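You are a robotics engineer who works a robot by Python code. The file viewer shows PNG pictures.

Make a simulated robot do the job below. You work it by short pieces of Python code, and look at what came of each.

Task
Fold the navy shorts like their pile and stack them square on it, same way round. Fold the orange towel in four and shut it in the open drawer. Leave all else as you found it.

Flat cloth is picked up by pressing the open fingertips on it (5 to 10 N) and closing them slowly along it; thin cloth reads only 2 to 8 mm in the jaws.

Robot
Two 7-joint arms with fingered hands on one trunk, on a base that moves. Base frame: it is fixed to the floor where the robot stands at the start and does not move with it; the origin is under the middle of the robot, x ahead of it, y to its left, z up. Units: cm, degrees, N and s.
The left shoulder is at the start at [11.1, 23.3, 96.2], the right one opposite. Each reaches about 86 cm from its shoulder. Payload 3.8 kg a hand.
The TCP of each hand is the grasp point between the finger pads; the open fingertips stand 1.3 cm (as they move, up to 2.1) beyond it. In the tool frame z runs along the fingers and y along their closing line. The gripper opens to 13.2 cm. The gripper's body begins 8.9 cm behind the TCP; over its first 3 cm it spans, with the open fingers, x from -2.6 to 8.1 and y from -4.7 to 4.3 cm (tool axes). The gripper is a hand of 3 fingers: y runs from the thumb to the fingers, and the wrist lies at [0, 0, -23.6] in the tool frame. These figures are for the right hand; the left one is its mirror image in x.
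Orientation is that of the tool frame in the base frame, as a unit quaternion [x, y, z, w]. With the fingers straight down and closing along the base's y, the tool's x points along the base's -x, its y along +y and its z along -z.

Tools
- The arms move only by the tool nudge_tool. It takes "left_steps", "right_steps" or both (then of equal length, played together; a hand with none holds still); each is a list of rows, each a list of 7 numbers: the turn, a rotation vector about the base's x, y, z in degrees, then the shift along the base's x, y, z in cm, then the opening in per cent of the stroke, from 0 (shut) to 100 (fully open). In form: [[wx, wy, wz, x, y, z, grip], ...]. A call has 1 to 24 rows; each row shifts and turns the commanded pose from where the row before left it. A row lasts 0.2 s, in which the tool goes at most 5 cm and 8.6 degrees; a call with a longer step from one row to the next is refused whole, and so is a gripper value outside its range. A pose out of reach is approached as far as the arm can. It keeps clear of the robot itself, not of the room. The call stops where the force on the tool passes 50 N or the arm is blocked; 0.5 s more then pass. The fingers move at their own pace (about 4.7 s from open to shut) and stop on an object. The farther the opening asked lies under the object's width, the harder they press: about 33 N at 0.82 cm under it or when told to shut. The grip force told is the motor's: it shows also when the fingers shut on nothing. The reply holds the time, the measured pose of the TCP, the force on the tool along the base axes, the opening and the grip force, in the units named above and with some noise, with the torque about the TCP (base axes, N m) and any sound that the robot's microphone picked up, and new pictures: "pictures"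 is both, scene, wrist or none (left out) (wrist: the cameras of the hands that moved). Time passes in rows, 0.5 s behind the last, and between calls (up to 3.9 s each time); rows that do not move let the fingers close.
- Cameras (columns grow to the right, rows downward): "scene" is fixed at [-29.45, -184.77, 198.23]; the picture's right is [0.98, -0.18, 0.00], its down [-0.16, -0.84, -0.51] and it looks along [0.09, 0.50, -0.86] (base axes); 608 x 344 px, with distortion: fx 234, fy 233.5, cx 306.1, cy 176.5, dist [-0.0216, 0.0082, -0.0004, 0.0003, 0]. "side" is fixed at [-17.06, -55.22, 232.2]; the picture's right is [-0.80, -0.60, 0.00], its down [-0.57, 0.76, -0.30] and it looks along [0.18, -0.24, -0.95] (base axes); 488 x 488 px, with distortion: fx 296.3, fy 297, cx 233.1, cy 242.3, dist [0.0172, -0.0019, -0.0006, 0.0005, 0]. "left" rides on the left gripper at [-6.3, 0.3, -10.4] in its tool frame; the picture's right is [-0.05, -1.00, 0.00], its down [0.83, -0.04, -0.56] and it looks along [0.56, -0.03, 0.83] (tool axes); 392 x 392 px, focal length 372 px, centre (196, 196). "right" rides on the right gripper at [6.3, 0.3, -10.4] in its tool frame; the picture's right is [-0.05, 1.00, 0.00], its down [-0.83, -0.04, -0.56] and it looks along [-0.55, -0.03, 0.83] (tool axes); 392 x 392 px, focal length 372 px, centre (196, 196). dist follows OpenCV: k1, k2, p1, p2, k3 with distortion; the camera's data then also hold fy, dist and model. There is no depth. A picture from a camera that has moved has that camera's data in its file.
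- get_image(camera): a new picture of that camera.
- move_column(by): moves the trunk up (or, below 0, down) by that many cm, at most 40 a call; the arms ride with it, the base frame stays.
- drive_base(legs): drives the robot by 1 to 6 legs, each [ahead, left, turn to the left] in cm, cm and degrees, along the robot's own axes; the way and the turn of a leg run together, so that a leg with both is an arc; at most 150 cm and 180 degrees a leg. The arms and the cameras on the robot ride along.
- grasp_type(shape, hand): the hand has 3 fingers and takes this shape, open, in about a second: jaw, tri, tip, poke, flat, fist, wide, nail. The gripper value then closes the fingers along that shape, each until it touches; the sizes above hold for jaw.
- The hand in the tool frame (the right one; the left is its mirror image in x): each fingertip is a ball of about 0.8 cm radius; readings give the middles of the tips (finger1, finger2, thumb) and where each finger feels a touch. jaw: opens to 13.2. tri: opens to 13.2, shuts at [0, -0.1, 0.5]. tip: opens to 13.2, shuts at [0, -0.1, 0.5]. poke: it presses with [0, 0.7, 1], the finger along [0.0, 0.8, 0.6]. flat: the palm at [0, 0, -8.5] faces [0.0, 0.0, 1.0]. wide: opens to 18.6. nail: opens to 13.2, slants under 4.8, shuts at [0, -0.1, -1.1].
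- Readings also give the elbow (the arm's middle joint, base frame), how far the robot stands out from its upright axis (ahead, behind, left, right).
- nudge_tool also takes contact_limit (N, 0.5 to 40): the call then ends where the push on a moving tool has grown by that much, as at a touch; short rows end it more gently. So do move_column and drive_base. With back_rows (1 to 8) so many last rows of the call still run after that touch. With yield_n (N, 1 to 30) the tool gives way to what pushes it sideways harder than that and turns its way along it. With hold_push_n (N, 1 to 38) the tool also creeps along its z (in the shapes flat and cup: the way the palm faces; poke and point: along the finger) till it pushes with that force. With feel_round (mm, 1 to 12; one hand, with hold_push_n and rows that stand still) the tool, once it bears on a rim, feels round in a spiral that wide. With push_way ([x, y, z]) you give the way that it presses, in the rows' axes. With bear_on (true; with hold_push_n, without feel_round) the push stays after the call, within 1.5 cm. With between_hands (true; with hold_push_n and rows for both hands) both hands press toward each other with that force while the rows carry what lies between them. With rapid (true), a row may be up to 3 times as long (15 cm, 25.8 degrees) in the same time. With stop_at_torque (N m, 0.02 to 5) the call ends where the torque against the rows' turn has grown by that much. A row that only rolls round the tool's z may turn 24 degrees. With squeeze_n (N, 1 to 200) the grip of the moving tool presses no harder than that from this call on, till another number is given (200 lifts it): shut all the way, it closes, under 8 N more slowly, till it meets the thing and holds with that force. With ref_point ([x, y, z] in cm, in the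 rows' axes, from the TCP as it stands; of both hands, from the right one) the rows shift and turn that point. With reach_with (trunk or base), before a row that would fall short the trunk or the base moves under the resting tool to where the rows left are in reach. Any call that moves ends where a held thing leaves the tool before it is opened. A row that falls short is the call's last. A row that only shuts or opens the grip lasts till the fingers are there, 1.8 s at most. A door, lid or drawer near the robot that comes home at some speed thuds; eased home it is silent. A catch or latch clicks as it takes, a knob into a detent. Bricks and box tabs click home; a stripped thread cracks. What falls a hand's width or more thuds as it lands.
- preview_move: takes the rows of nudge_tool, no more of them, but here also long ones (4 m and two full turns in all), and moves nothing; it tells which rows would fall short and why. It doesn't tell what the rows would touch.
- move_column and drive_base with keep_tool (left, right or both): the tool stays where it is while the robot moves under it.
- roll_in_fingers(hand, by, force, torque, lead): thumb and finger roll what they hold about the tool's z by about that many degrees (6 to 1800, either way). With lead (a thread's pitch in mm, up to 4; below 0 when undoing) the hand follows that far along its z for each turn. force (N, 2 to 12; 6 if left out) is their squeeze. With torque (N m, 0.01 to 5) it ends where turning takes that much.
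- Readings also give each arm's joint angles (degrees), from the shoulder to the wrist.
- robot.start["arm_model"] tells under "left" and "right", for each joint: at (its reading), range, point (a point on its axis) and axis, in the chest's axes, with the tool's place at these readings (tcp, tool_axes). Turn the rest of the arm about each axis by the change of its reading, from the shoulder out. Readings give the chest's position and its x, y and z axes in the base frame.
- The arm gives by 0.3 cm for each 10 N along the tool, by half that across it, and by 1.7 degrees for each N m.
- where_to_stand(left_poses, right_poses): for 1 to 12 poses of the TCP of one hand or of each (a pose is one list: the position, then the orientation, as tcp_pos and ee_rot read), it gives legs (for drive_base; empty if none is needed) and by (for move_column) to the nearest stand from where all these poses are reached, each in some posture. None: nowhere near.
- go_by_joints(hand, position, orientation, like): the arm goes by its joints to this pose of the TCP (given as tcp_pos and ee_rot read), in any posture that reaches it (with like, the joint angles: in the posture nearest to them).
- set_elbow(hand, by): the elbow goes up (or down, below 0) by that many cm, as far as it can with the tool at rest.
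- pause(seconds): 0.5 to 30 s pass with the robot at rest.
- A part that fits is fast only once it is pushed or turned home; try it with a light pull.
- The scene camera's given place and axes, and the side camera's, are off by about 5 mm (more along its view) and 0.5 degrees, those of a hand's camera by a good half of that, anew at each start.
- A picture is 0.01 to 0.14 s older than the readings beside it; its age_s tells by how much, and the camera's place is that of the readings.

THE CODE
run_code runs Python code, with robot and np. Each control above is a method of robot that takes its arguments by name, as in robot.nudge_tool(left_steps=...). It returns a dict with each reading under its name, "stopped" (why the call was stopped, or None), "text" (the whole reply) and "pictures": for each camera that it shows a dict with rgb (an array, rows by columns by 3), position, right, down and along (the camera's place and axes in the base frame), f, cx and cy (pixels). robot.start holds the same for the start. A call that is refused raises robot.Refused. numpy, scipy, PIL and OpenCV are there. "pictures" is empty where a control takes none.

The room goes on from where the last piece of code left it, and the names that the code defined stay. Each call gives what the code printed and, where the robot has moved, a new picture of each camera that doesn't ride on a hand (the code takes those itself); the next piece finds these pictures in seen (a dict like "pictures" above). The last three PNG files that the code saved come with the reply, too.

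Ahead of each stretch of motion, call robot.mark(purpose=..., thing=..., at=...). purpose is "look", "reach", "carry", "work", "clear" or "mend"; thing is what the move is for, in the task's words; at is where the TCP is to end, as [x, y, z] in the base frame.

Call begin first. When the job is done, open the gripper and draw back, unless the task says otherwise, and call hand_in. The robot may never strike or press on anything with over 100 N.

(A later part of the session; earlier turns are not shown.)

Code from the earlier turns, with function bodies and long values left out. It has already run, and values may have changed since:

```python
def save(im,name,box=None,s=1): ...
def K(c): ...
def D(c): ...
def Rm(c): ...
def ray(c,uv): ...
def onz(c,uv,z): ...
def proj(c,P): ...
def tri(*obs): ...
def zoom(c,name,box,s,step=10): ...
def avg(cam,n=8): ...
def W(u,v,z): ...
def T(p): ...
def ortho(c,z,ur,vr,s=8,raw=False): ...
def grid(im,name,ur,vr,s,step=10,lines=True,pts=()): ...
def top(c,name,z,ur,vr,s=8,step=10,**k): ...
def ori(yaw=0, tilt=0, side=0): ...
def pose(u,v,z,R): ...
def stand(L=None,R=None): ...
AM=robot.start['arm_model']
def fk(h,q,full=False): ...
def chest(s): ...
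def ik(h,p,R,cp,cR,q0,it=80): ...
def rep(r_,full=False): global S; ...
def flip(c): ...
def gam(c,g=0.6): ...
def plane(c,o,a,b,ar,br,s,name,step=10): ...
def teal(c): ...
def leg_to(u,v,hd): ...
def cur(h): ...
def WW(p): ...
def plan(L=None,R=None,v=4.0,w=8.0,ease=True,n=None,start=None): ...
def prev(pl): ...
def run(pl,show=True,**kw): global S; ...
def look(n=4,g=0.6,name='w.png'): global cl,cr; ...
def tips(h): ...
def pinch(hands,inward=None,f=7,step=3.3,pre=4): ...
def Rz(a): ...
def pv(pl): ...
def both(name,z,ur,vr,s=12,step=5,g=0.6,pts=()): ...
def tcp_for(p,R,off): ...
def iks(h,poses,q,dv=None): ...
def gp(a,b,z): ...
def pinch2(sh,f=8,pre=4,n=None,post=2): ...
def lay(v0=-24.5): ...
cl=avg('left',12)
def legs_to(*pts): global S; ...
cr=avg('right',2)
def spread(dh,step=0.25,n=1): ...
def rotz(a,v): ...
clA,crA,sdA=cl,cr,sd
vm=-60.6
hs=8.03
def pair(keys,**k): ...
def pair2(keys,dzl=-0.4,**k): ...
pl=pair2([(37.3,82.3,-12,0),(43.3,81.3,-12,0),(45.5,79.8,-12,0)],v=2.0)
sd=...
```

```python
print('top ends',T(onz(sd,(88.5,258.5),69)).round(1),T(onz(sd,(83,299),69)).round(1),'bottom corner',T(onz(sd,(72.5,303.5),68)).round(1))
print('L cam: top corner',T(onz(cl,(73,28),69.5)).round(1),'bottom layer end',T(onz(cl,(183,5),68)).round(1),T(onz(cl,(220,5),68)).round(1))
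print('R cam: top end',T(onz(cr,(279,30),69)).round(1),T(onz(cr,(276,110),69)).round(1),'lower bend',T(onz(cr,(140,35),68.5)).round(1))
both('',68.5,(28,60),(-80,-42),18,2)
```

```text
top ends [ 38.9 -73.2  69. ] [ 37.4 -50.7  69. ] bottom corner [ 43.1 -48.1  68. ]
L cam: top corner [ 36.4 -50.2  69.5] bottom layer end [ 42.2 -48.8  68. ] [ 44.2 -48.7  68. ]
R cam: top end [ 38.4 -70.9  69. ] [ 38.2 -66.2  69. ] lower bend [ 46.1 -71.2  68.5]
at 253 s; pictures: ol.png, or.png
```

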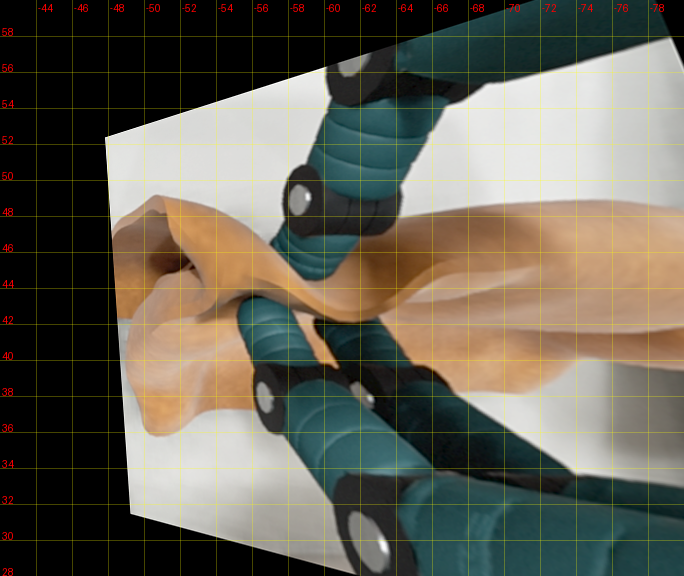

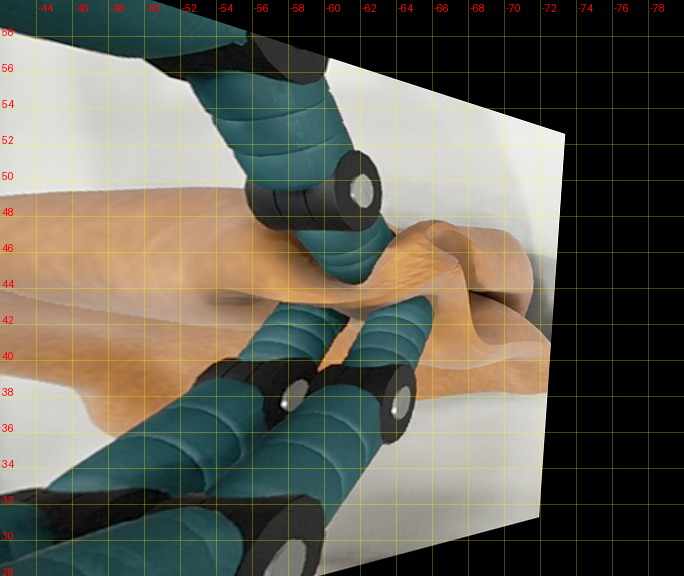

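```python
pl=pair2([(49.2,79.3,-10,0),(53.2,74.8,-2,0),(55.4,71.0,8,0)],dzl=-0.2,v=1.7)
if pv(pl):
    run(pl)
    look(4)
    sd=avg('side',8);zoom(sd,'a.png',(0,220,120,340),8,10)
    top(sd,'b.png',69,(28,66),(-84,-38),18,2)
```

```text
10 every row is in reach
l [ 55.3 -52.6  70.9] z [ 0.14 -0.01 -0.99] y [-0.99 -0.   -0.14] F [-0.2 -1.1  2. ] gap 0.92 32.8 q [107, 33, -119, 75, -82, 43, 64] el [ 37. -35. 114.]
r [ 55.3 -68.6  71.1] z [ 0.14  0.   -0.99] y [-0.99  0.   -0.14] F [-0.2  0.   1.9] gap 0.62 33.0 q [105, 29, -113, 70, -84, 48, 64] el [ 37. -88. 112.]
t 255.6 base [ -1.5 -62.4] -0.4 chest [  0.5 -62.1 113.5] bow 19 travel [-43.2, 5.0] out [62.0, 28.0, 35.0, 33.0]
["left joints allow a turn about the tool's z of: [230.0, -110.0]", "right joints allow a turn about the tool's z of: [110.0, -230.0]", 'stops so far: 1']
at 256 s; pictures: scene, side, w.png, a.png, b.png
```

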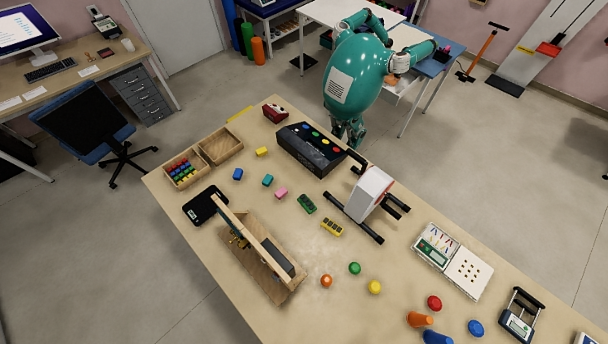

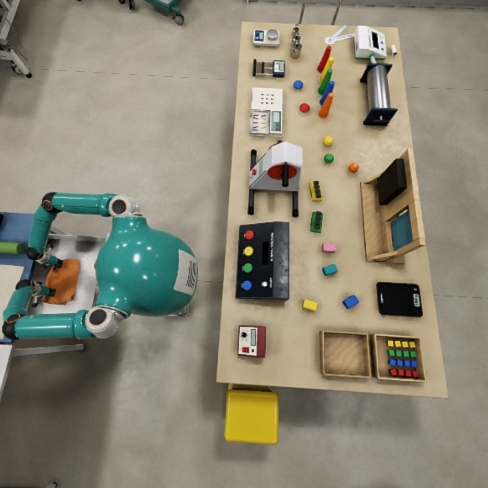

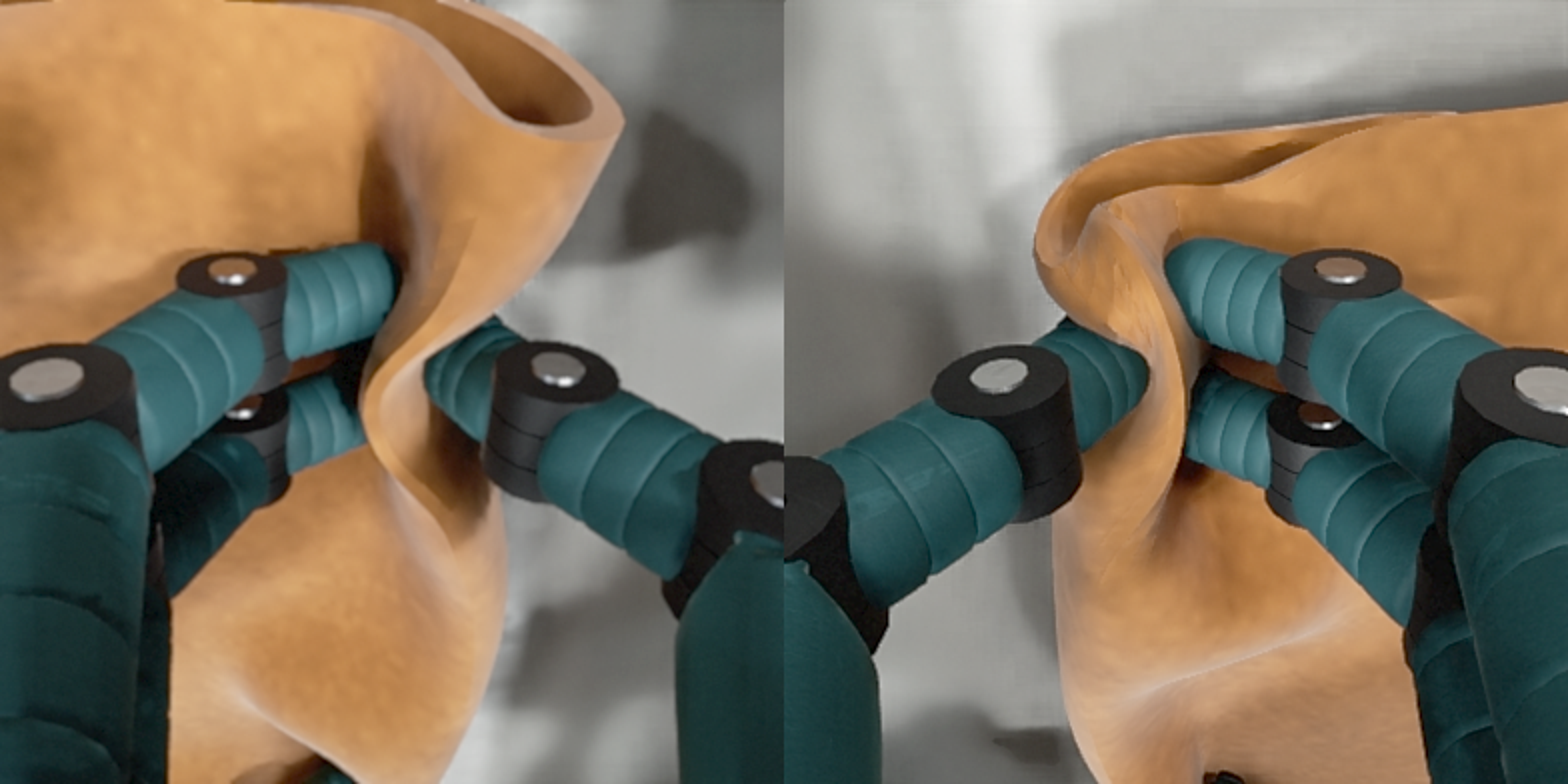

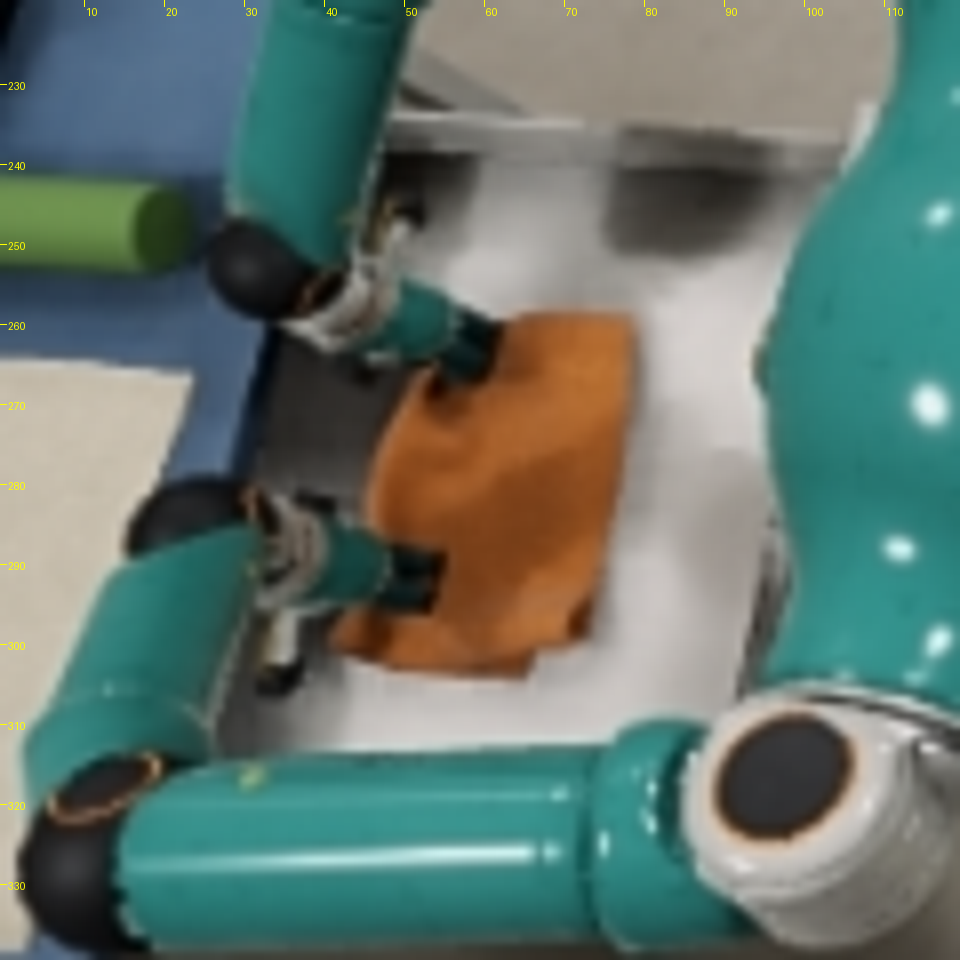

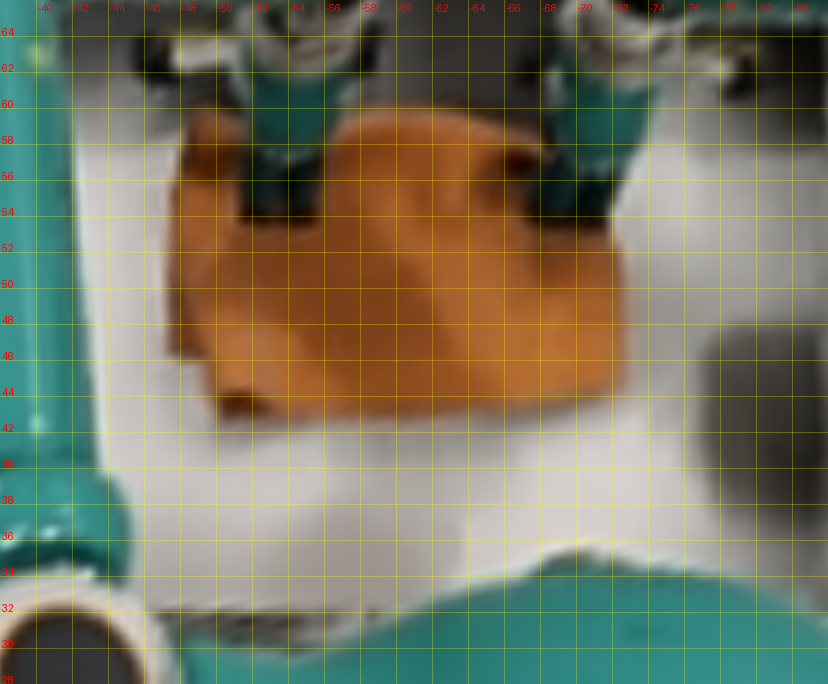

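```python
print('roller',T(onz(sd,(20,248),83)).round(1))
def pair3(keys,**k): return pair2(keys,dzl=-0.2,**k)
pv(pair3([(44,71.0,8,0),(46.3,71.2,-35,0)],v=1.7))
pl=pair3([(44.2,70.95,8,0)],v=1.7)
if pv(pl):
    robot.mark(purpose='carry',thing='orange towel',at=W(46.3,vm-hs,71.2).tolist())
    run(pl)
    look(4)
    sd=avg('side',8)
    top(sd,'b.png',69,(24,62),(-84,-38),18,2)
```

```text
roller [ 68.1 -73.8  83. ]
14 every row is in reach
9 every row is in reach
l [ 44.2 -52.5  70.8] z [ 0.15  0.   -0.99] y [-0.99 -0.   -0.15] F [ 0.4 -1.2  2.6] gap 0.92 32.7 q [114, 36, -127, 103, -105, 39, 99] el [ 37. -34. 118.]
r [ 44.3 -68.7  71. ] z [ 0.14  0.   -0.99] y [-0.99  0.   -0.14] F [0.6 0.7 1.7] gap 0.62 33.5 q [112, 33, -122, 99, -103, 43, 96] el [ 37. -89. 116.]
t 257.7 base [ -1.5 -62.4] -0.4 chest [  0.5 -62.1 113.6] bow 19 travel [-43.2, 5.0] out [51.0, 28.0, 35.0, 33.0]
["left joints allow a turn about the tool's z of: [280.0, -80.0]", "right joints allow a turn about the tool's z of: [80.0, -270.0]", 'stops so far: 1']
at 258 s; pictures: scene, side, w.png, b.png
```

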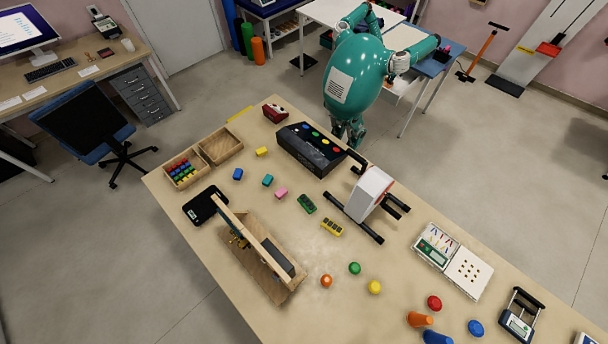

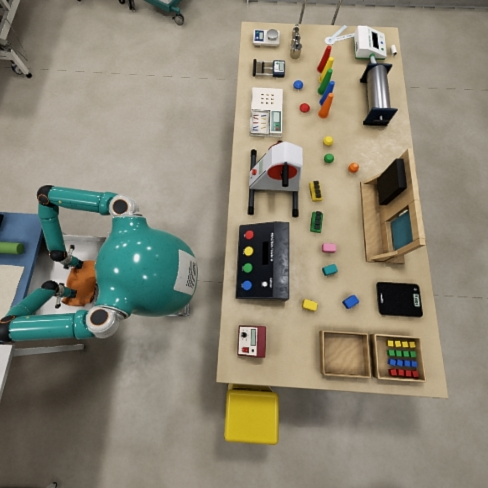

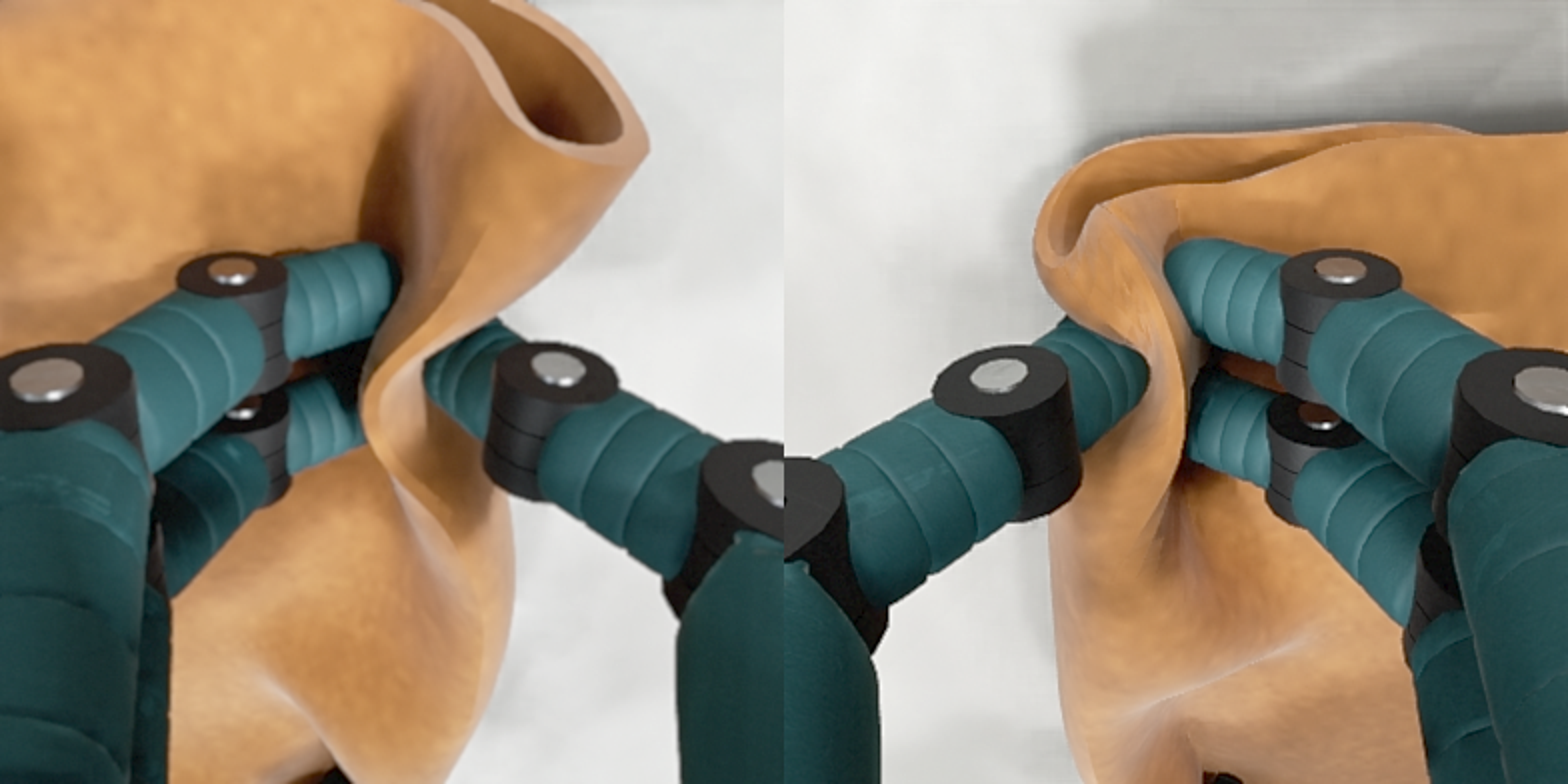

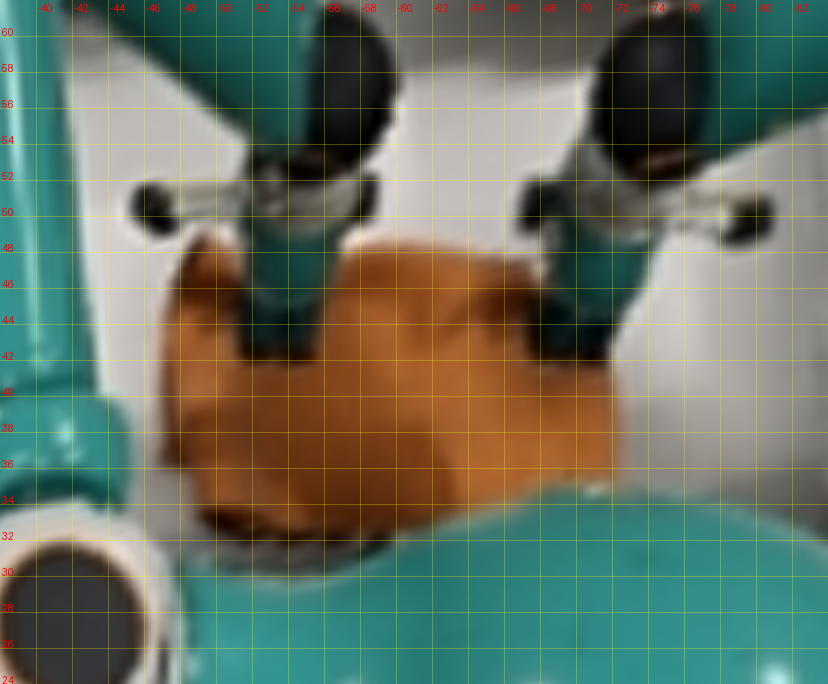

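```python
pl=pair3([(45.0,71.2,-12,0),(46.3,71.0,-35,0)],w=5.5)
if pv(pl):
    run(pl)
    look(4)
    sd=avg('side',8)
    top(sd,'b.png',69,(24,62),(-84,-38),18,2)
```

```text
10 every row is in reach
l [ 46.3 -52.6  70.7] z [-0.58 -0.   -0.82] y [-0.82  0.    0.58] F [0.3 0.1 1. ] gap 0.92 33.0 q [93, 17, -108, 29, -50, 91, 25] el [ 36. -42. 104.]
r [ 46.1 -68.6  71.1] z [-0.57  0.   -0.82] y [-0.82 -0.    0.57] F [0.9 2.1 1.9] gap 0.51 33.0 q [91, 7, -92, 15, -66, 98, 23] el [ 34. -78. 102.]
t 260.8 base [ -1.5 -62.4] -0.4 chest [  0.5 -62.1 113.6] bow 19 travel [-43.2, 5.0] out [68.0, 28.0, 30.0, 31.0]
["left joints allow a turn about the tool's z of: [200.0, -150.0]", "right joints allow a turn about the tool's z of: [0.0, 0.0]", 'stops so far: 1']
at 261 s; pictures: scene, side, w.png, b.png
```

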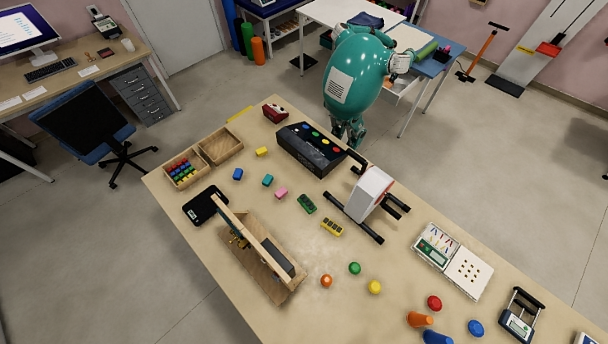

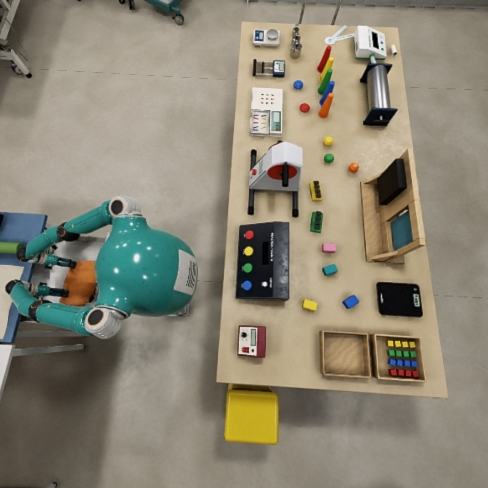

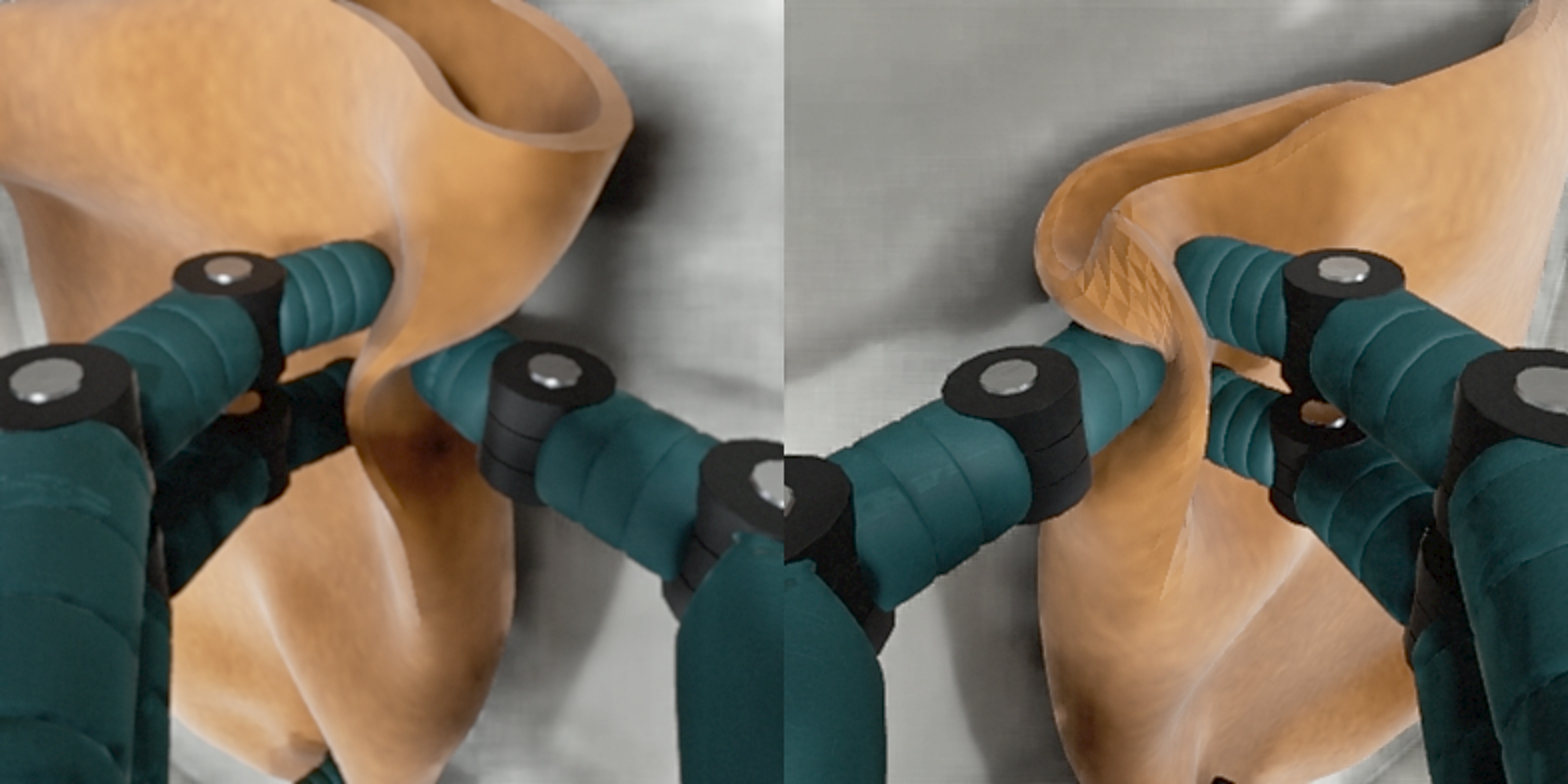

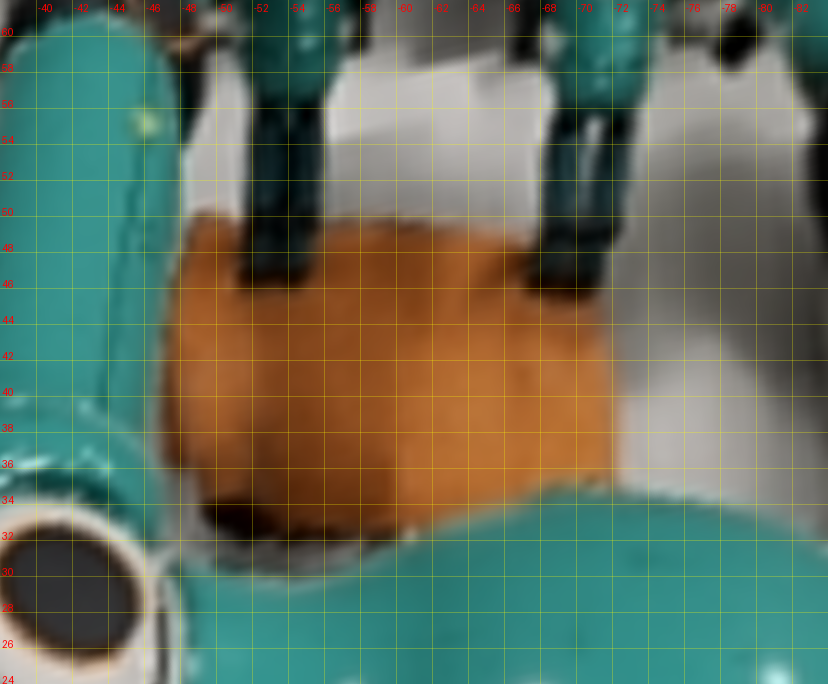

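```python
pl=pair3([(49.0,70.9,-18,18),(51.8,71.5,0,36),(53,74,3,40)],w=4.2)
if pv(pl):
    robot.mark(purpose='clear',thing='orange towel',at=W(45,vm-hs,86).tolist())
    run(pl)
    look(3)
```

```text
11 every row is in reach
l [ 53.  -52.5  73.7] z [ 0.05 -0.   -1.  ] y [-1.    0.   -0.05] F [-0.2 -0.2  0. ] gap 5.22 0.0 q [112, 35, -120, 79, -73, 47, 60] el [ 37. -35. 116.]
r [ 53.2 -68.6  73.8] z [ 0.05 -0.01 -1.  ] y [-1.    0.   -0.05] F [-0.4  0.1 -0.1] gap 5.24 0.1 q [101, 33, -100, 74, -89, 61, 63] el [ 37. -90. 111.]
t 263.5 base [ -1.5 -62.4] -0.4 chest [  0.5 -62.1 113.5] bow 19 travel [-43.2, 5.0] out [62.0, 28.0, 36.0, 36.0]
["left joints allow a turn about the tool's z of: [230.0, -130.0]", "right joints allow a turn about the tool's z of: [110.0, -230.0]", 'stops so far: 1']
at 263 s; pictures: scene, side, w.png
```

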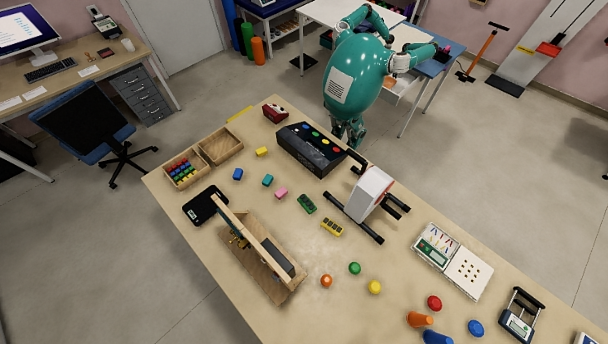

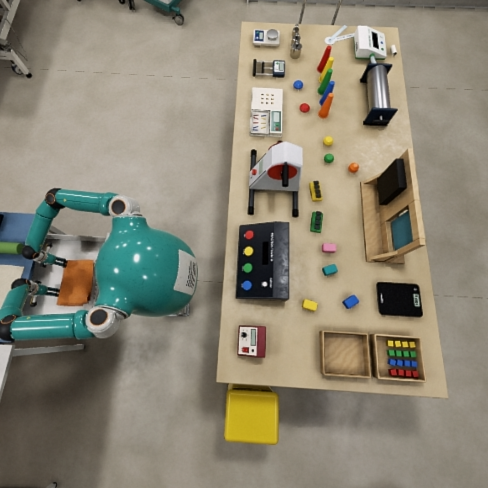

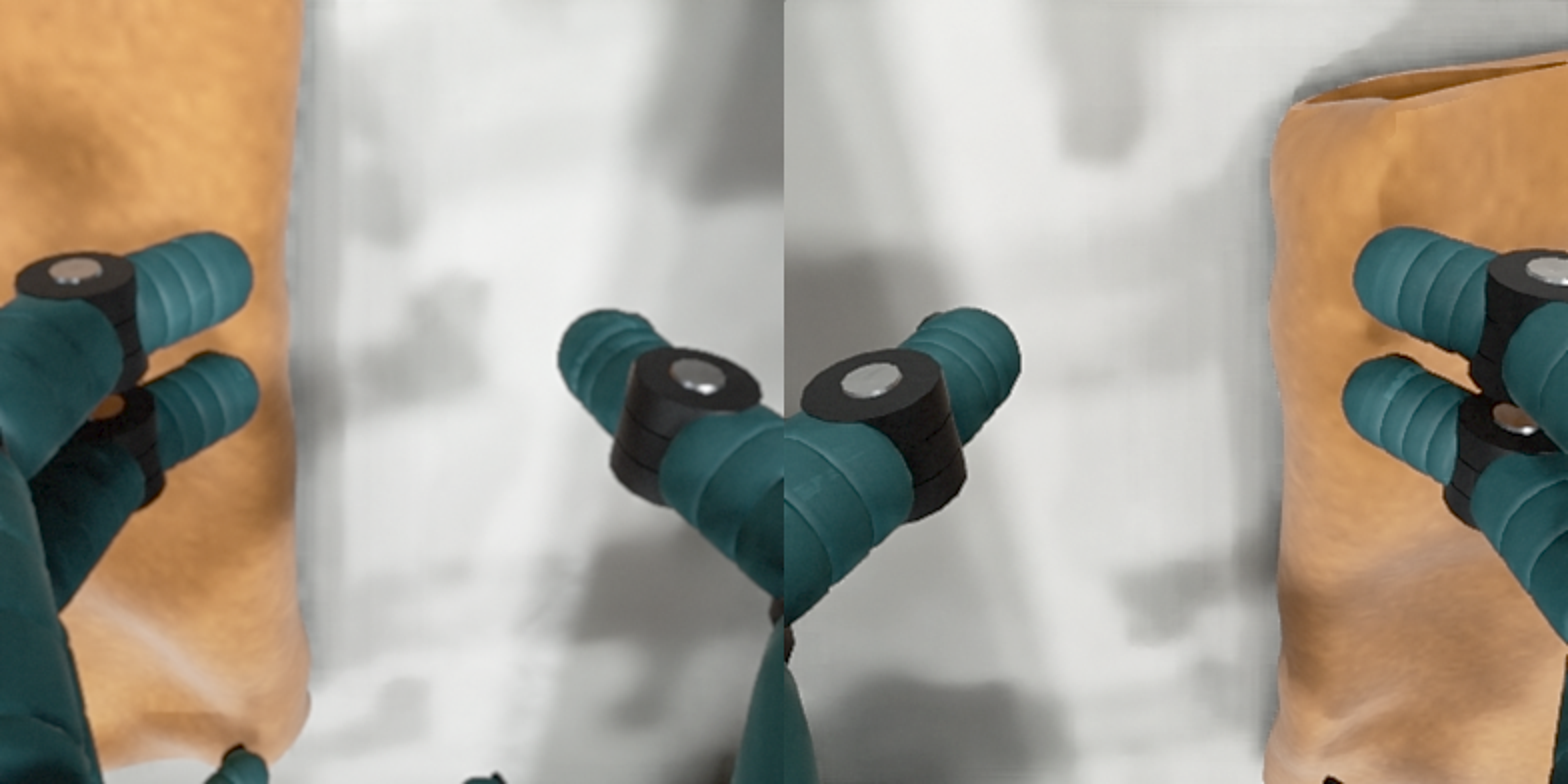

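```python
pl=plan(L=[((50,-50,80),ori(90,3),40),((41,-47.5,85),ori(90,0),40)],R=[((50,-70.5,80),ori(90,3),40),((41,-72,85),ori(90,0),40)],v=3.5)
if pv(pl):
    run(pl)
    look(6)
    both('',69.3,(26,58),(-80,-42),20,2)
```

```text
7 every row is in reach
l [ 41.  -47.5  85.1] z [ 0.  0. -1.] y [-1. -0. -0.] F [-0.3 -0.5 -0.2] gap 5.24 0.0 q [130, 56, -125, 117, -78, 48, 75] el [ 32. -26. 128.]
r [ 41.  -72.1  85.1] z [ 0.  0. -1.] y [-1.  0. -0.] F [ 0.2 -0.1  0.1] gap 5.24 0.1 q [112, 53, -98, 113, -87, 67, 81] el [ 34. -99. 120.]
t 265.4 base [ -1.5 -62.4] -0.4 chest [  0.5 -62.1 113.5] bow 19 travel [-43.2, 5.0] out [50.0, 28.0, 44.0, 44.0]
["left joints allow a turn about the tool's z of: [250.0, -110.0]", "right joints allow a turn about the tool's z of: [90.0, -250.0]", 'stops so far: 1']
at 265 s; pictures: scene, side, w.png, ol.png, or.png
```

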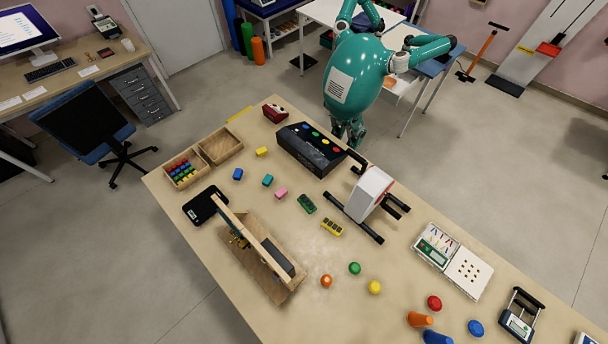

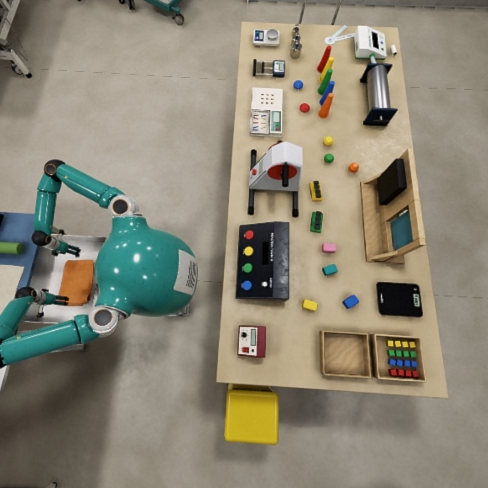

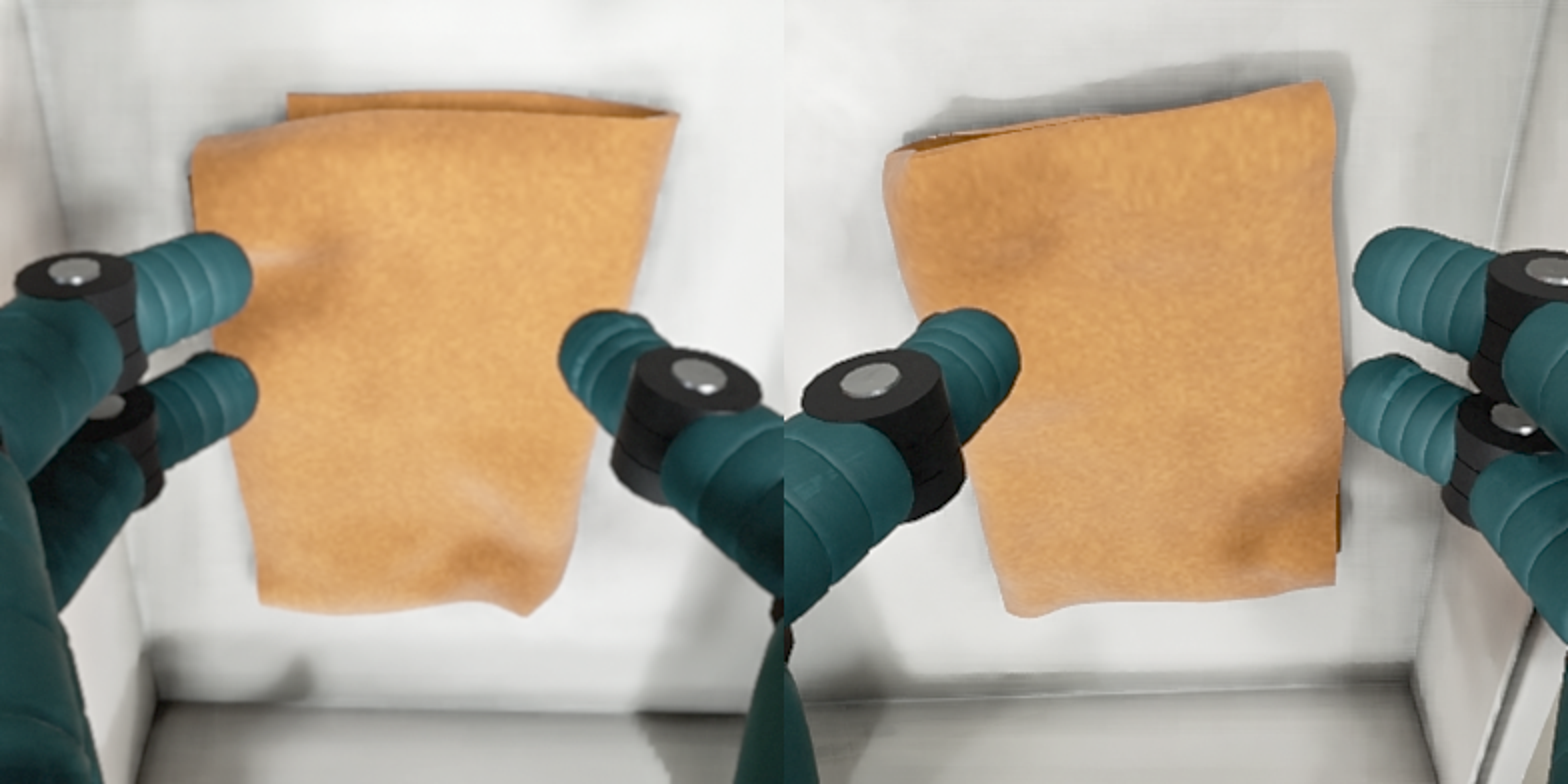

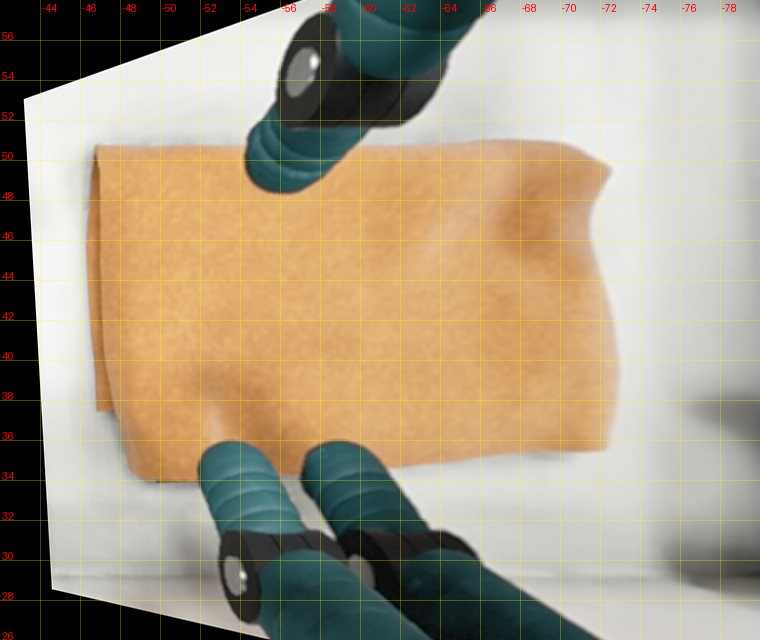

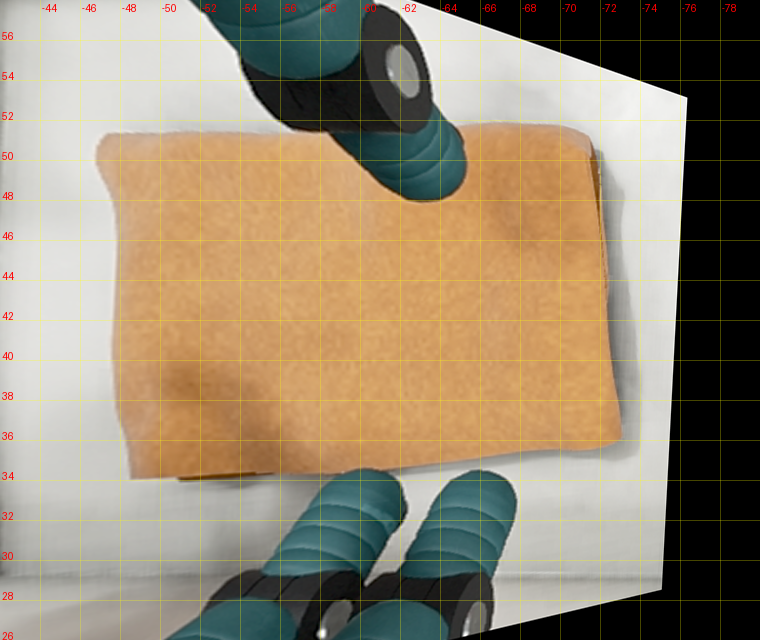

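```python
look(10)
zoom(gam(cl,1.0),'a.png',(80,30,220,130),8,10)
zoom(gam(cr,1.0),'b.png',(200,220,300,310),9,10)
for k,a,b in (('fold-left',(339,58),(117,306)),('fold-right',(263,307),(57,76)),('near-left',(97,74),(275,292)),('near-right',(130,301),(270,42)),('2nd',(94.5,88),(277.5,275))):
    p,res=tri((cl,a),(cr,b));print(k,T(p).round(1),res)
```

```text
fold-left [ 50.8 -46.9  69. ] [0.02 0.02]
fold-right [ 49.9 -71.7  70.1] [0.54 0.54]
near-left [ 34.2 -48.8  69.5] [0.08 0.08]
near-right [ 35.7 -72.8  68.7] [0.22 0.22]
2nd [ 33.7 -50.1  68.5] [0.01 0.01]
at 265 s; pictures: w.png, a.png, b.png
```

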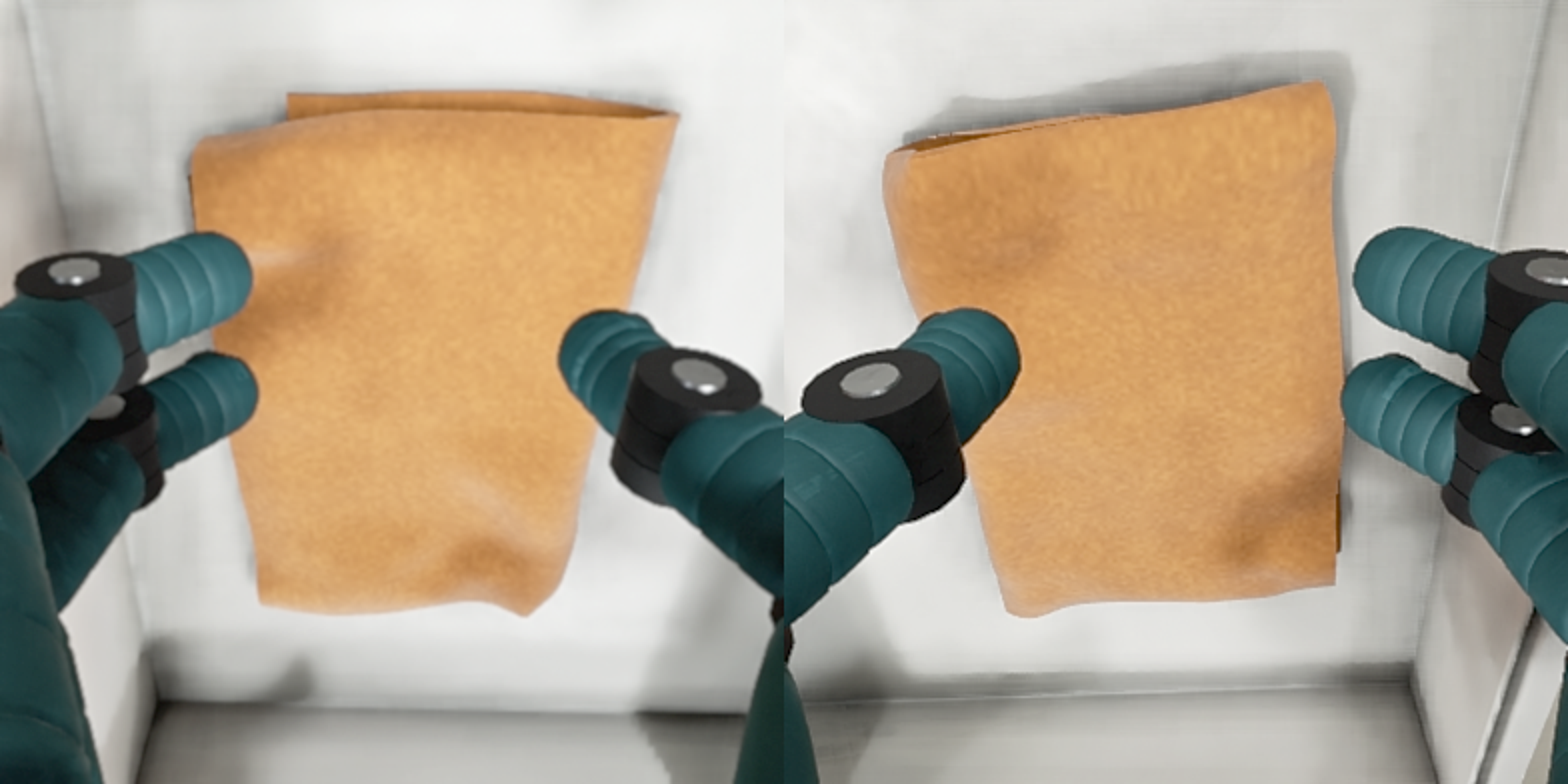

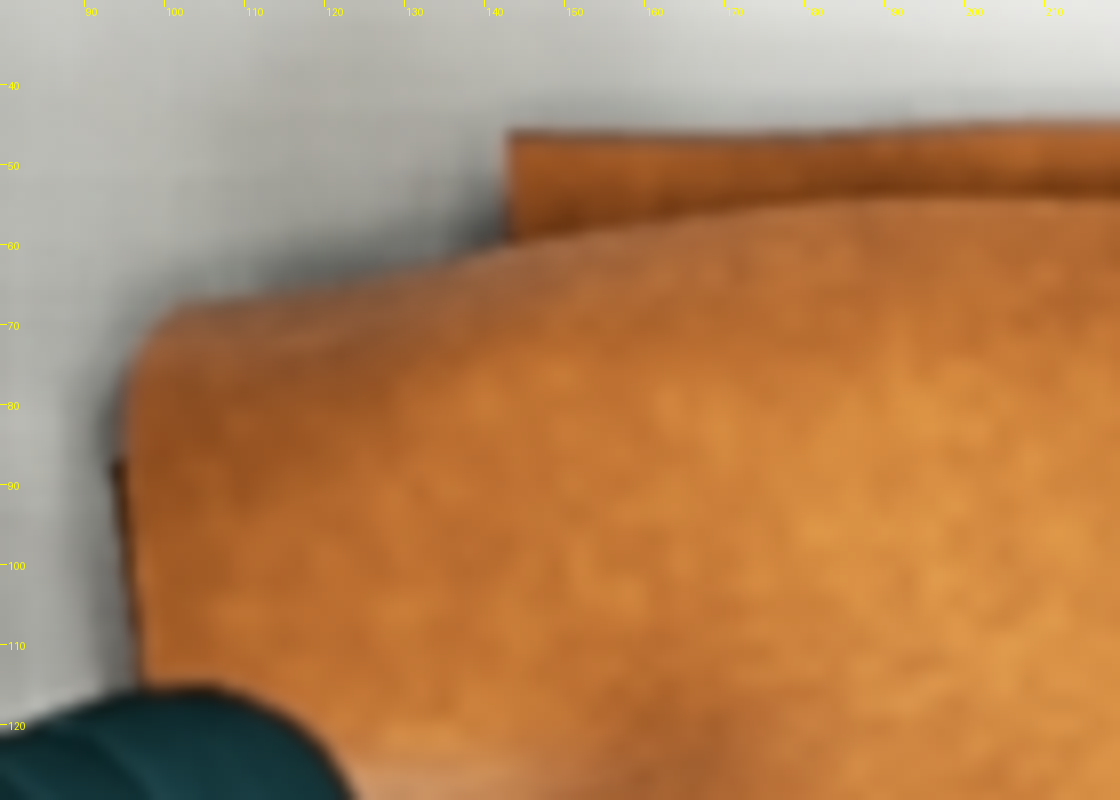

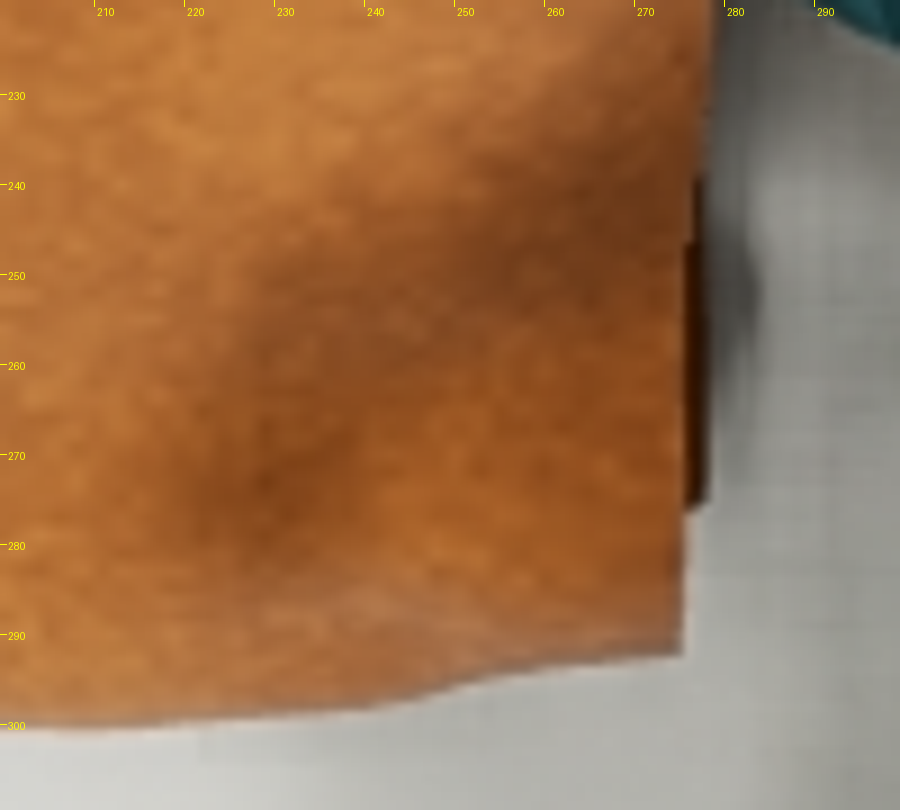

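```python
for vv,t0 in ((-73,8),(-72,3),(-64,5)):
    Rk=[((29,vv,82.5),ori(160,t0),10),((23.4,vv,78.5),ori(180,t0),2),((23.4,vv,73.2),ori(180,t0),2)]
    Lk=[((31,-42,89),ori(90,0),75),((28,-40,90),ori(90,0),90),((27,-39,90),ori(90,0),100)]
    print(vv,t0);pv(plan(L=Lk,R=Rk))
    pv(plan(R=Rk+[((40,vv,73),ori(180,35),2),((55,vv,73),ori(180,55),2),((64,vv,73),ori(180,55),2)]))
print(AM['right']['range'])
```

```text
-73 8
15 left hand would fall short: row 12, 13, 14 (row 12: joint 3, 4 at its end (1 is at the shoulder); short by 1.1 cm and 0.0 degrees; another posture of the arm reaches the last pose)
right hand would fall short: row 12 (row 12: joint 3, 4 at its end (1 is at the shoulder); short by 2.2 cm and 6.0 degrees; another posture of the arm reaches the last pose)
26 right hand would fall short: row 6 (row 6: joint 4 at its end (1 is at the shoulder); short by 1.4 cm and 4.0 degrees; another posture of the arm reaches the last pose)
-72 3
15 left hand would fall short: row 12, 13, 14 (row 12: joint 3, 4 at its end (1 is at the shoulder); short by 1.1 cm and 0.0 degrees; another posture of the arm reaches the last pose)
26 every row is in reach
-64 5
15 left hand would fall short: row 12, 13, 14 (row 12: joint 3, 4 at its end (1 is at the shoulder); short by 1.1 cm and 0.0 degrees; another posture of the arm reaches the last pose)
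right hand would fall short: row 12 (row 12: the arm would meet the robot's body; short by 0.9 cm and 2.0 degrees; another posture of the arm reaches the last pose)
26 every row is in reach
[[-66.0, 170.0], [-23.0, 147.0], [-147.0, 147.0], [2.0, 144.0], [-164.0, 164.0], [-115.0, 115.0], [-172.0, 172.0]]
at 265 s; pictures: scene, side
```

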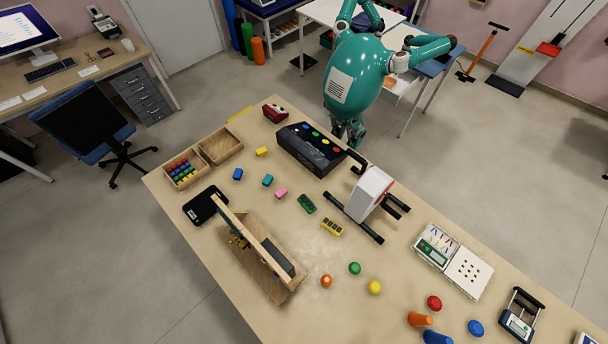

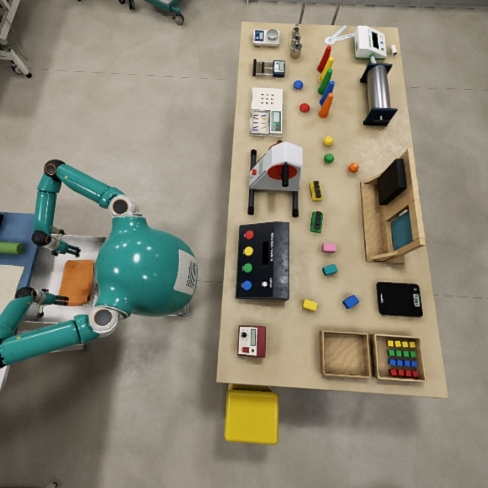

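```python
vv=-72
Rk=[((29.5,vv,82),ori(160,2),12),((23.0,vv,78),ori(180,1),4),((22.9,vv,73.4),ori(180,3),4)]
Lk=[((35,-38,88),ori(90,0),90),((33.5,-35.5,88.5),ori(90,0),100),((33,-35,88.5),ori(90,0),100)]
pl=plan(L=Lk,R=Rk,v=3)
if pv(pl):
    robot.mark(purpose='reach',thing='drawer',at=W(22.9,vv,73.4).tolist())
    run(pl)
    look(3)
    print(tips('right'))
```

```text
15 every row is in reach
l [ 33.1 -35.   88.6] z [-0.  0. -1.] y [-1.  0.  0.] F [-0.2 -0.5 -0.1] gap 13.2 0.1 q [132, 89, -127, 137, -88, 60, 66] el [ 20. -13. 127.]
r [ 22.9 -72.   73.3] z [ 0.05 -0.   -1.  ] y [ 0. -1.  0.] F [-0.   0.1  0.2] gap 0.46 0.1 q [100, 40, -114, 138, -128, 67, 38] el [ 36. -94. 111.]
t 268.7 base [ -1.5 -62.4] -0.4 chest [  0.5 -62.1 113.6] bow 19 travel [-43.2, 5.0] out [45.0, 28.0, 58.0, 40.0]
["left joints allow a turn about the tool's z of: [230.0, -100.0]", "right joints allow a turn about the tool's z of: [180.0, -270.0]", 'stops so far: 1']
[[ 24.2 -72.9  72.9]
 [ 21.7 -73.1  72.8]
 [ 23.  -70.8  72.9]]
at 269 s; pictures: scene, side, w.png
```

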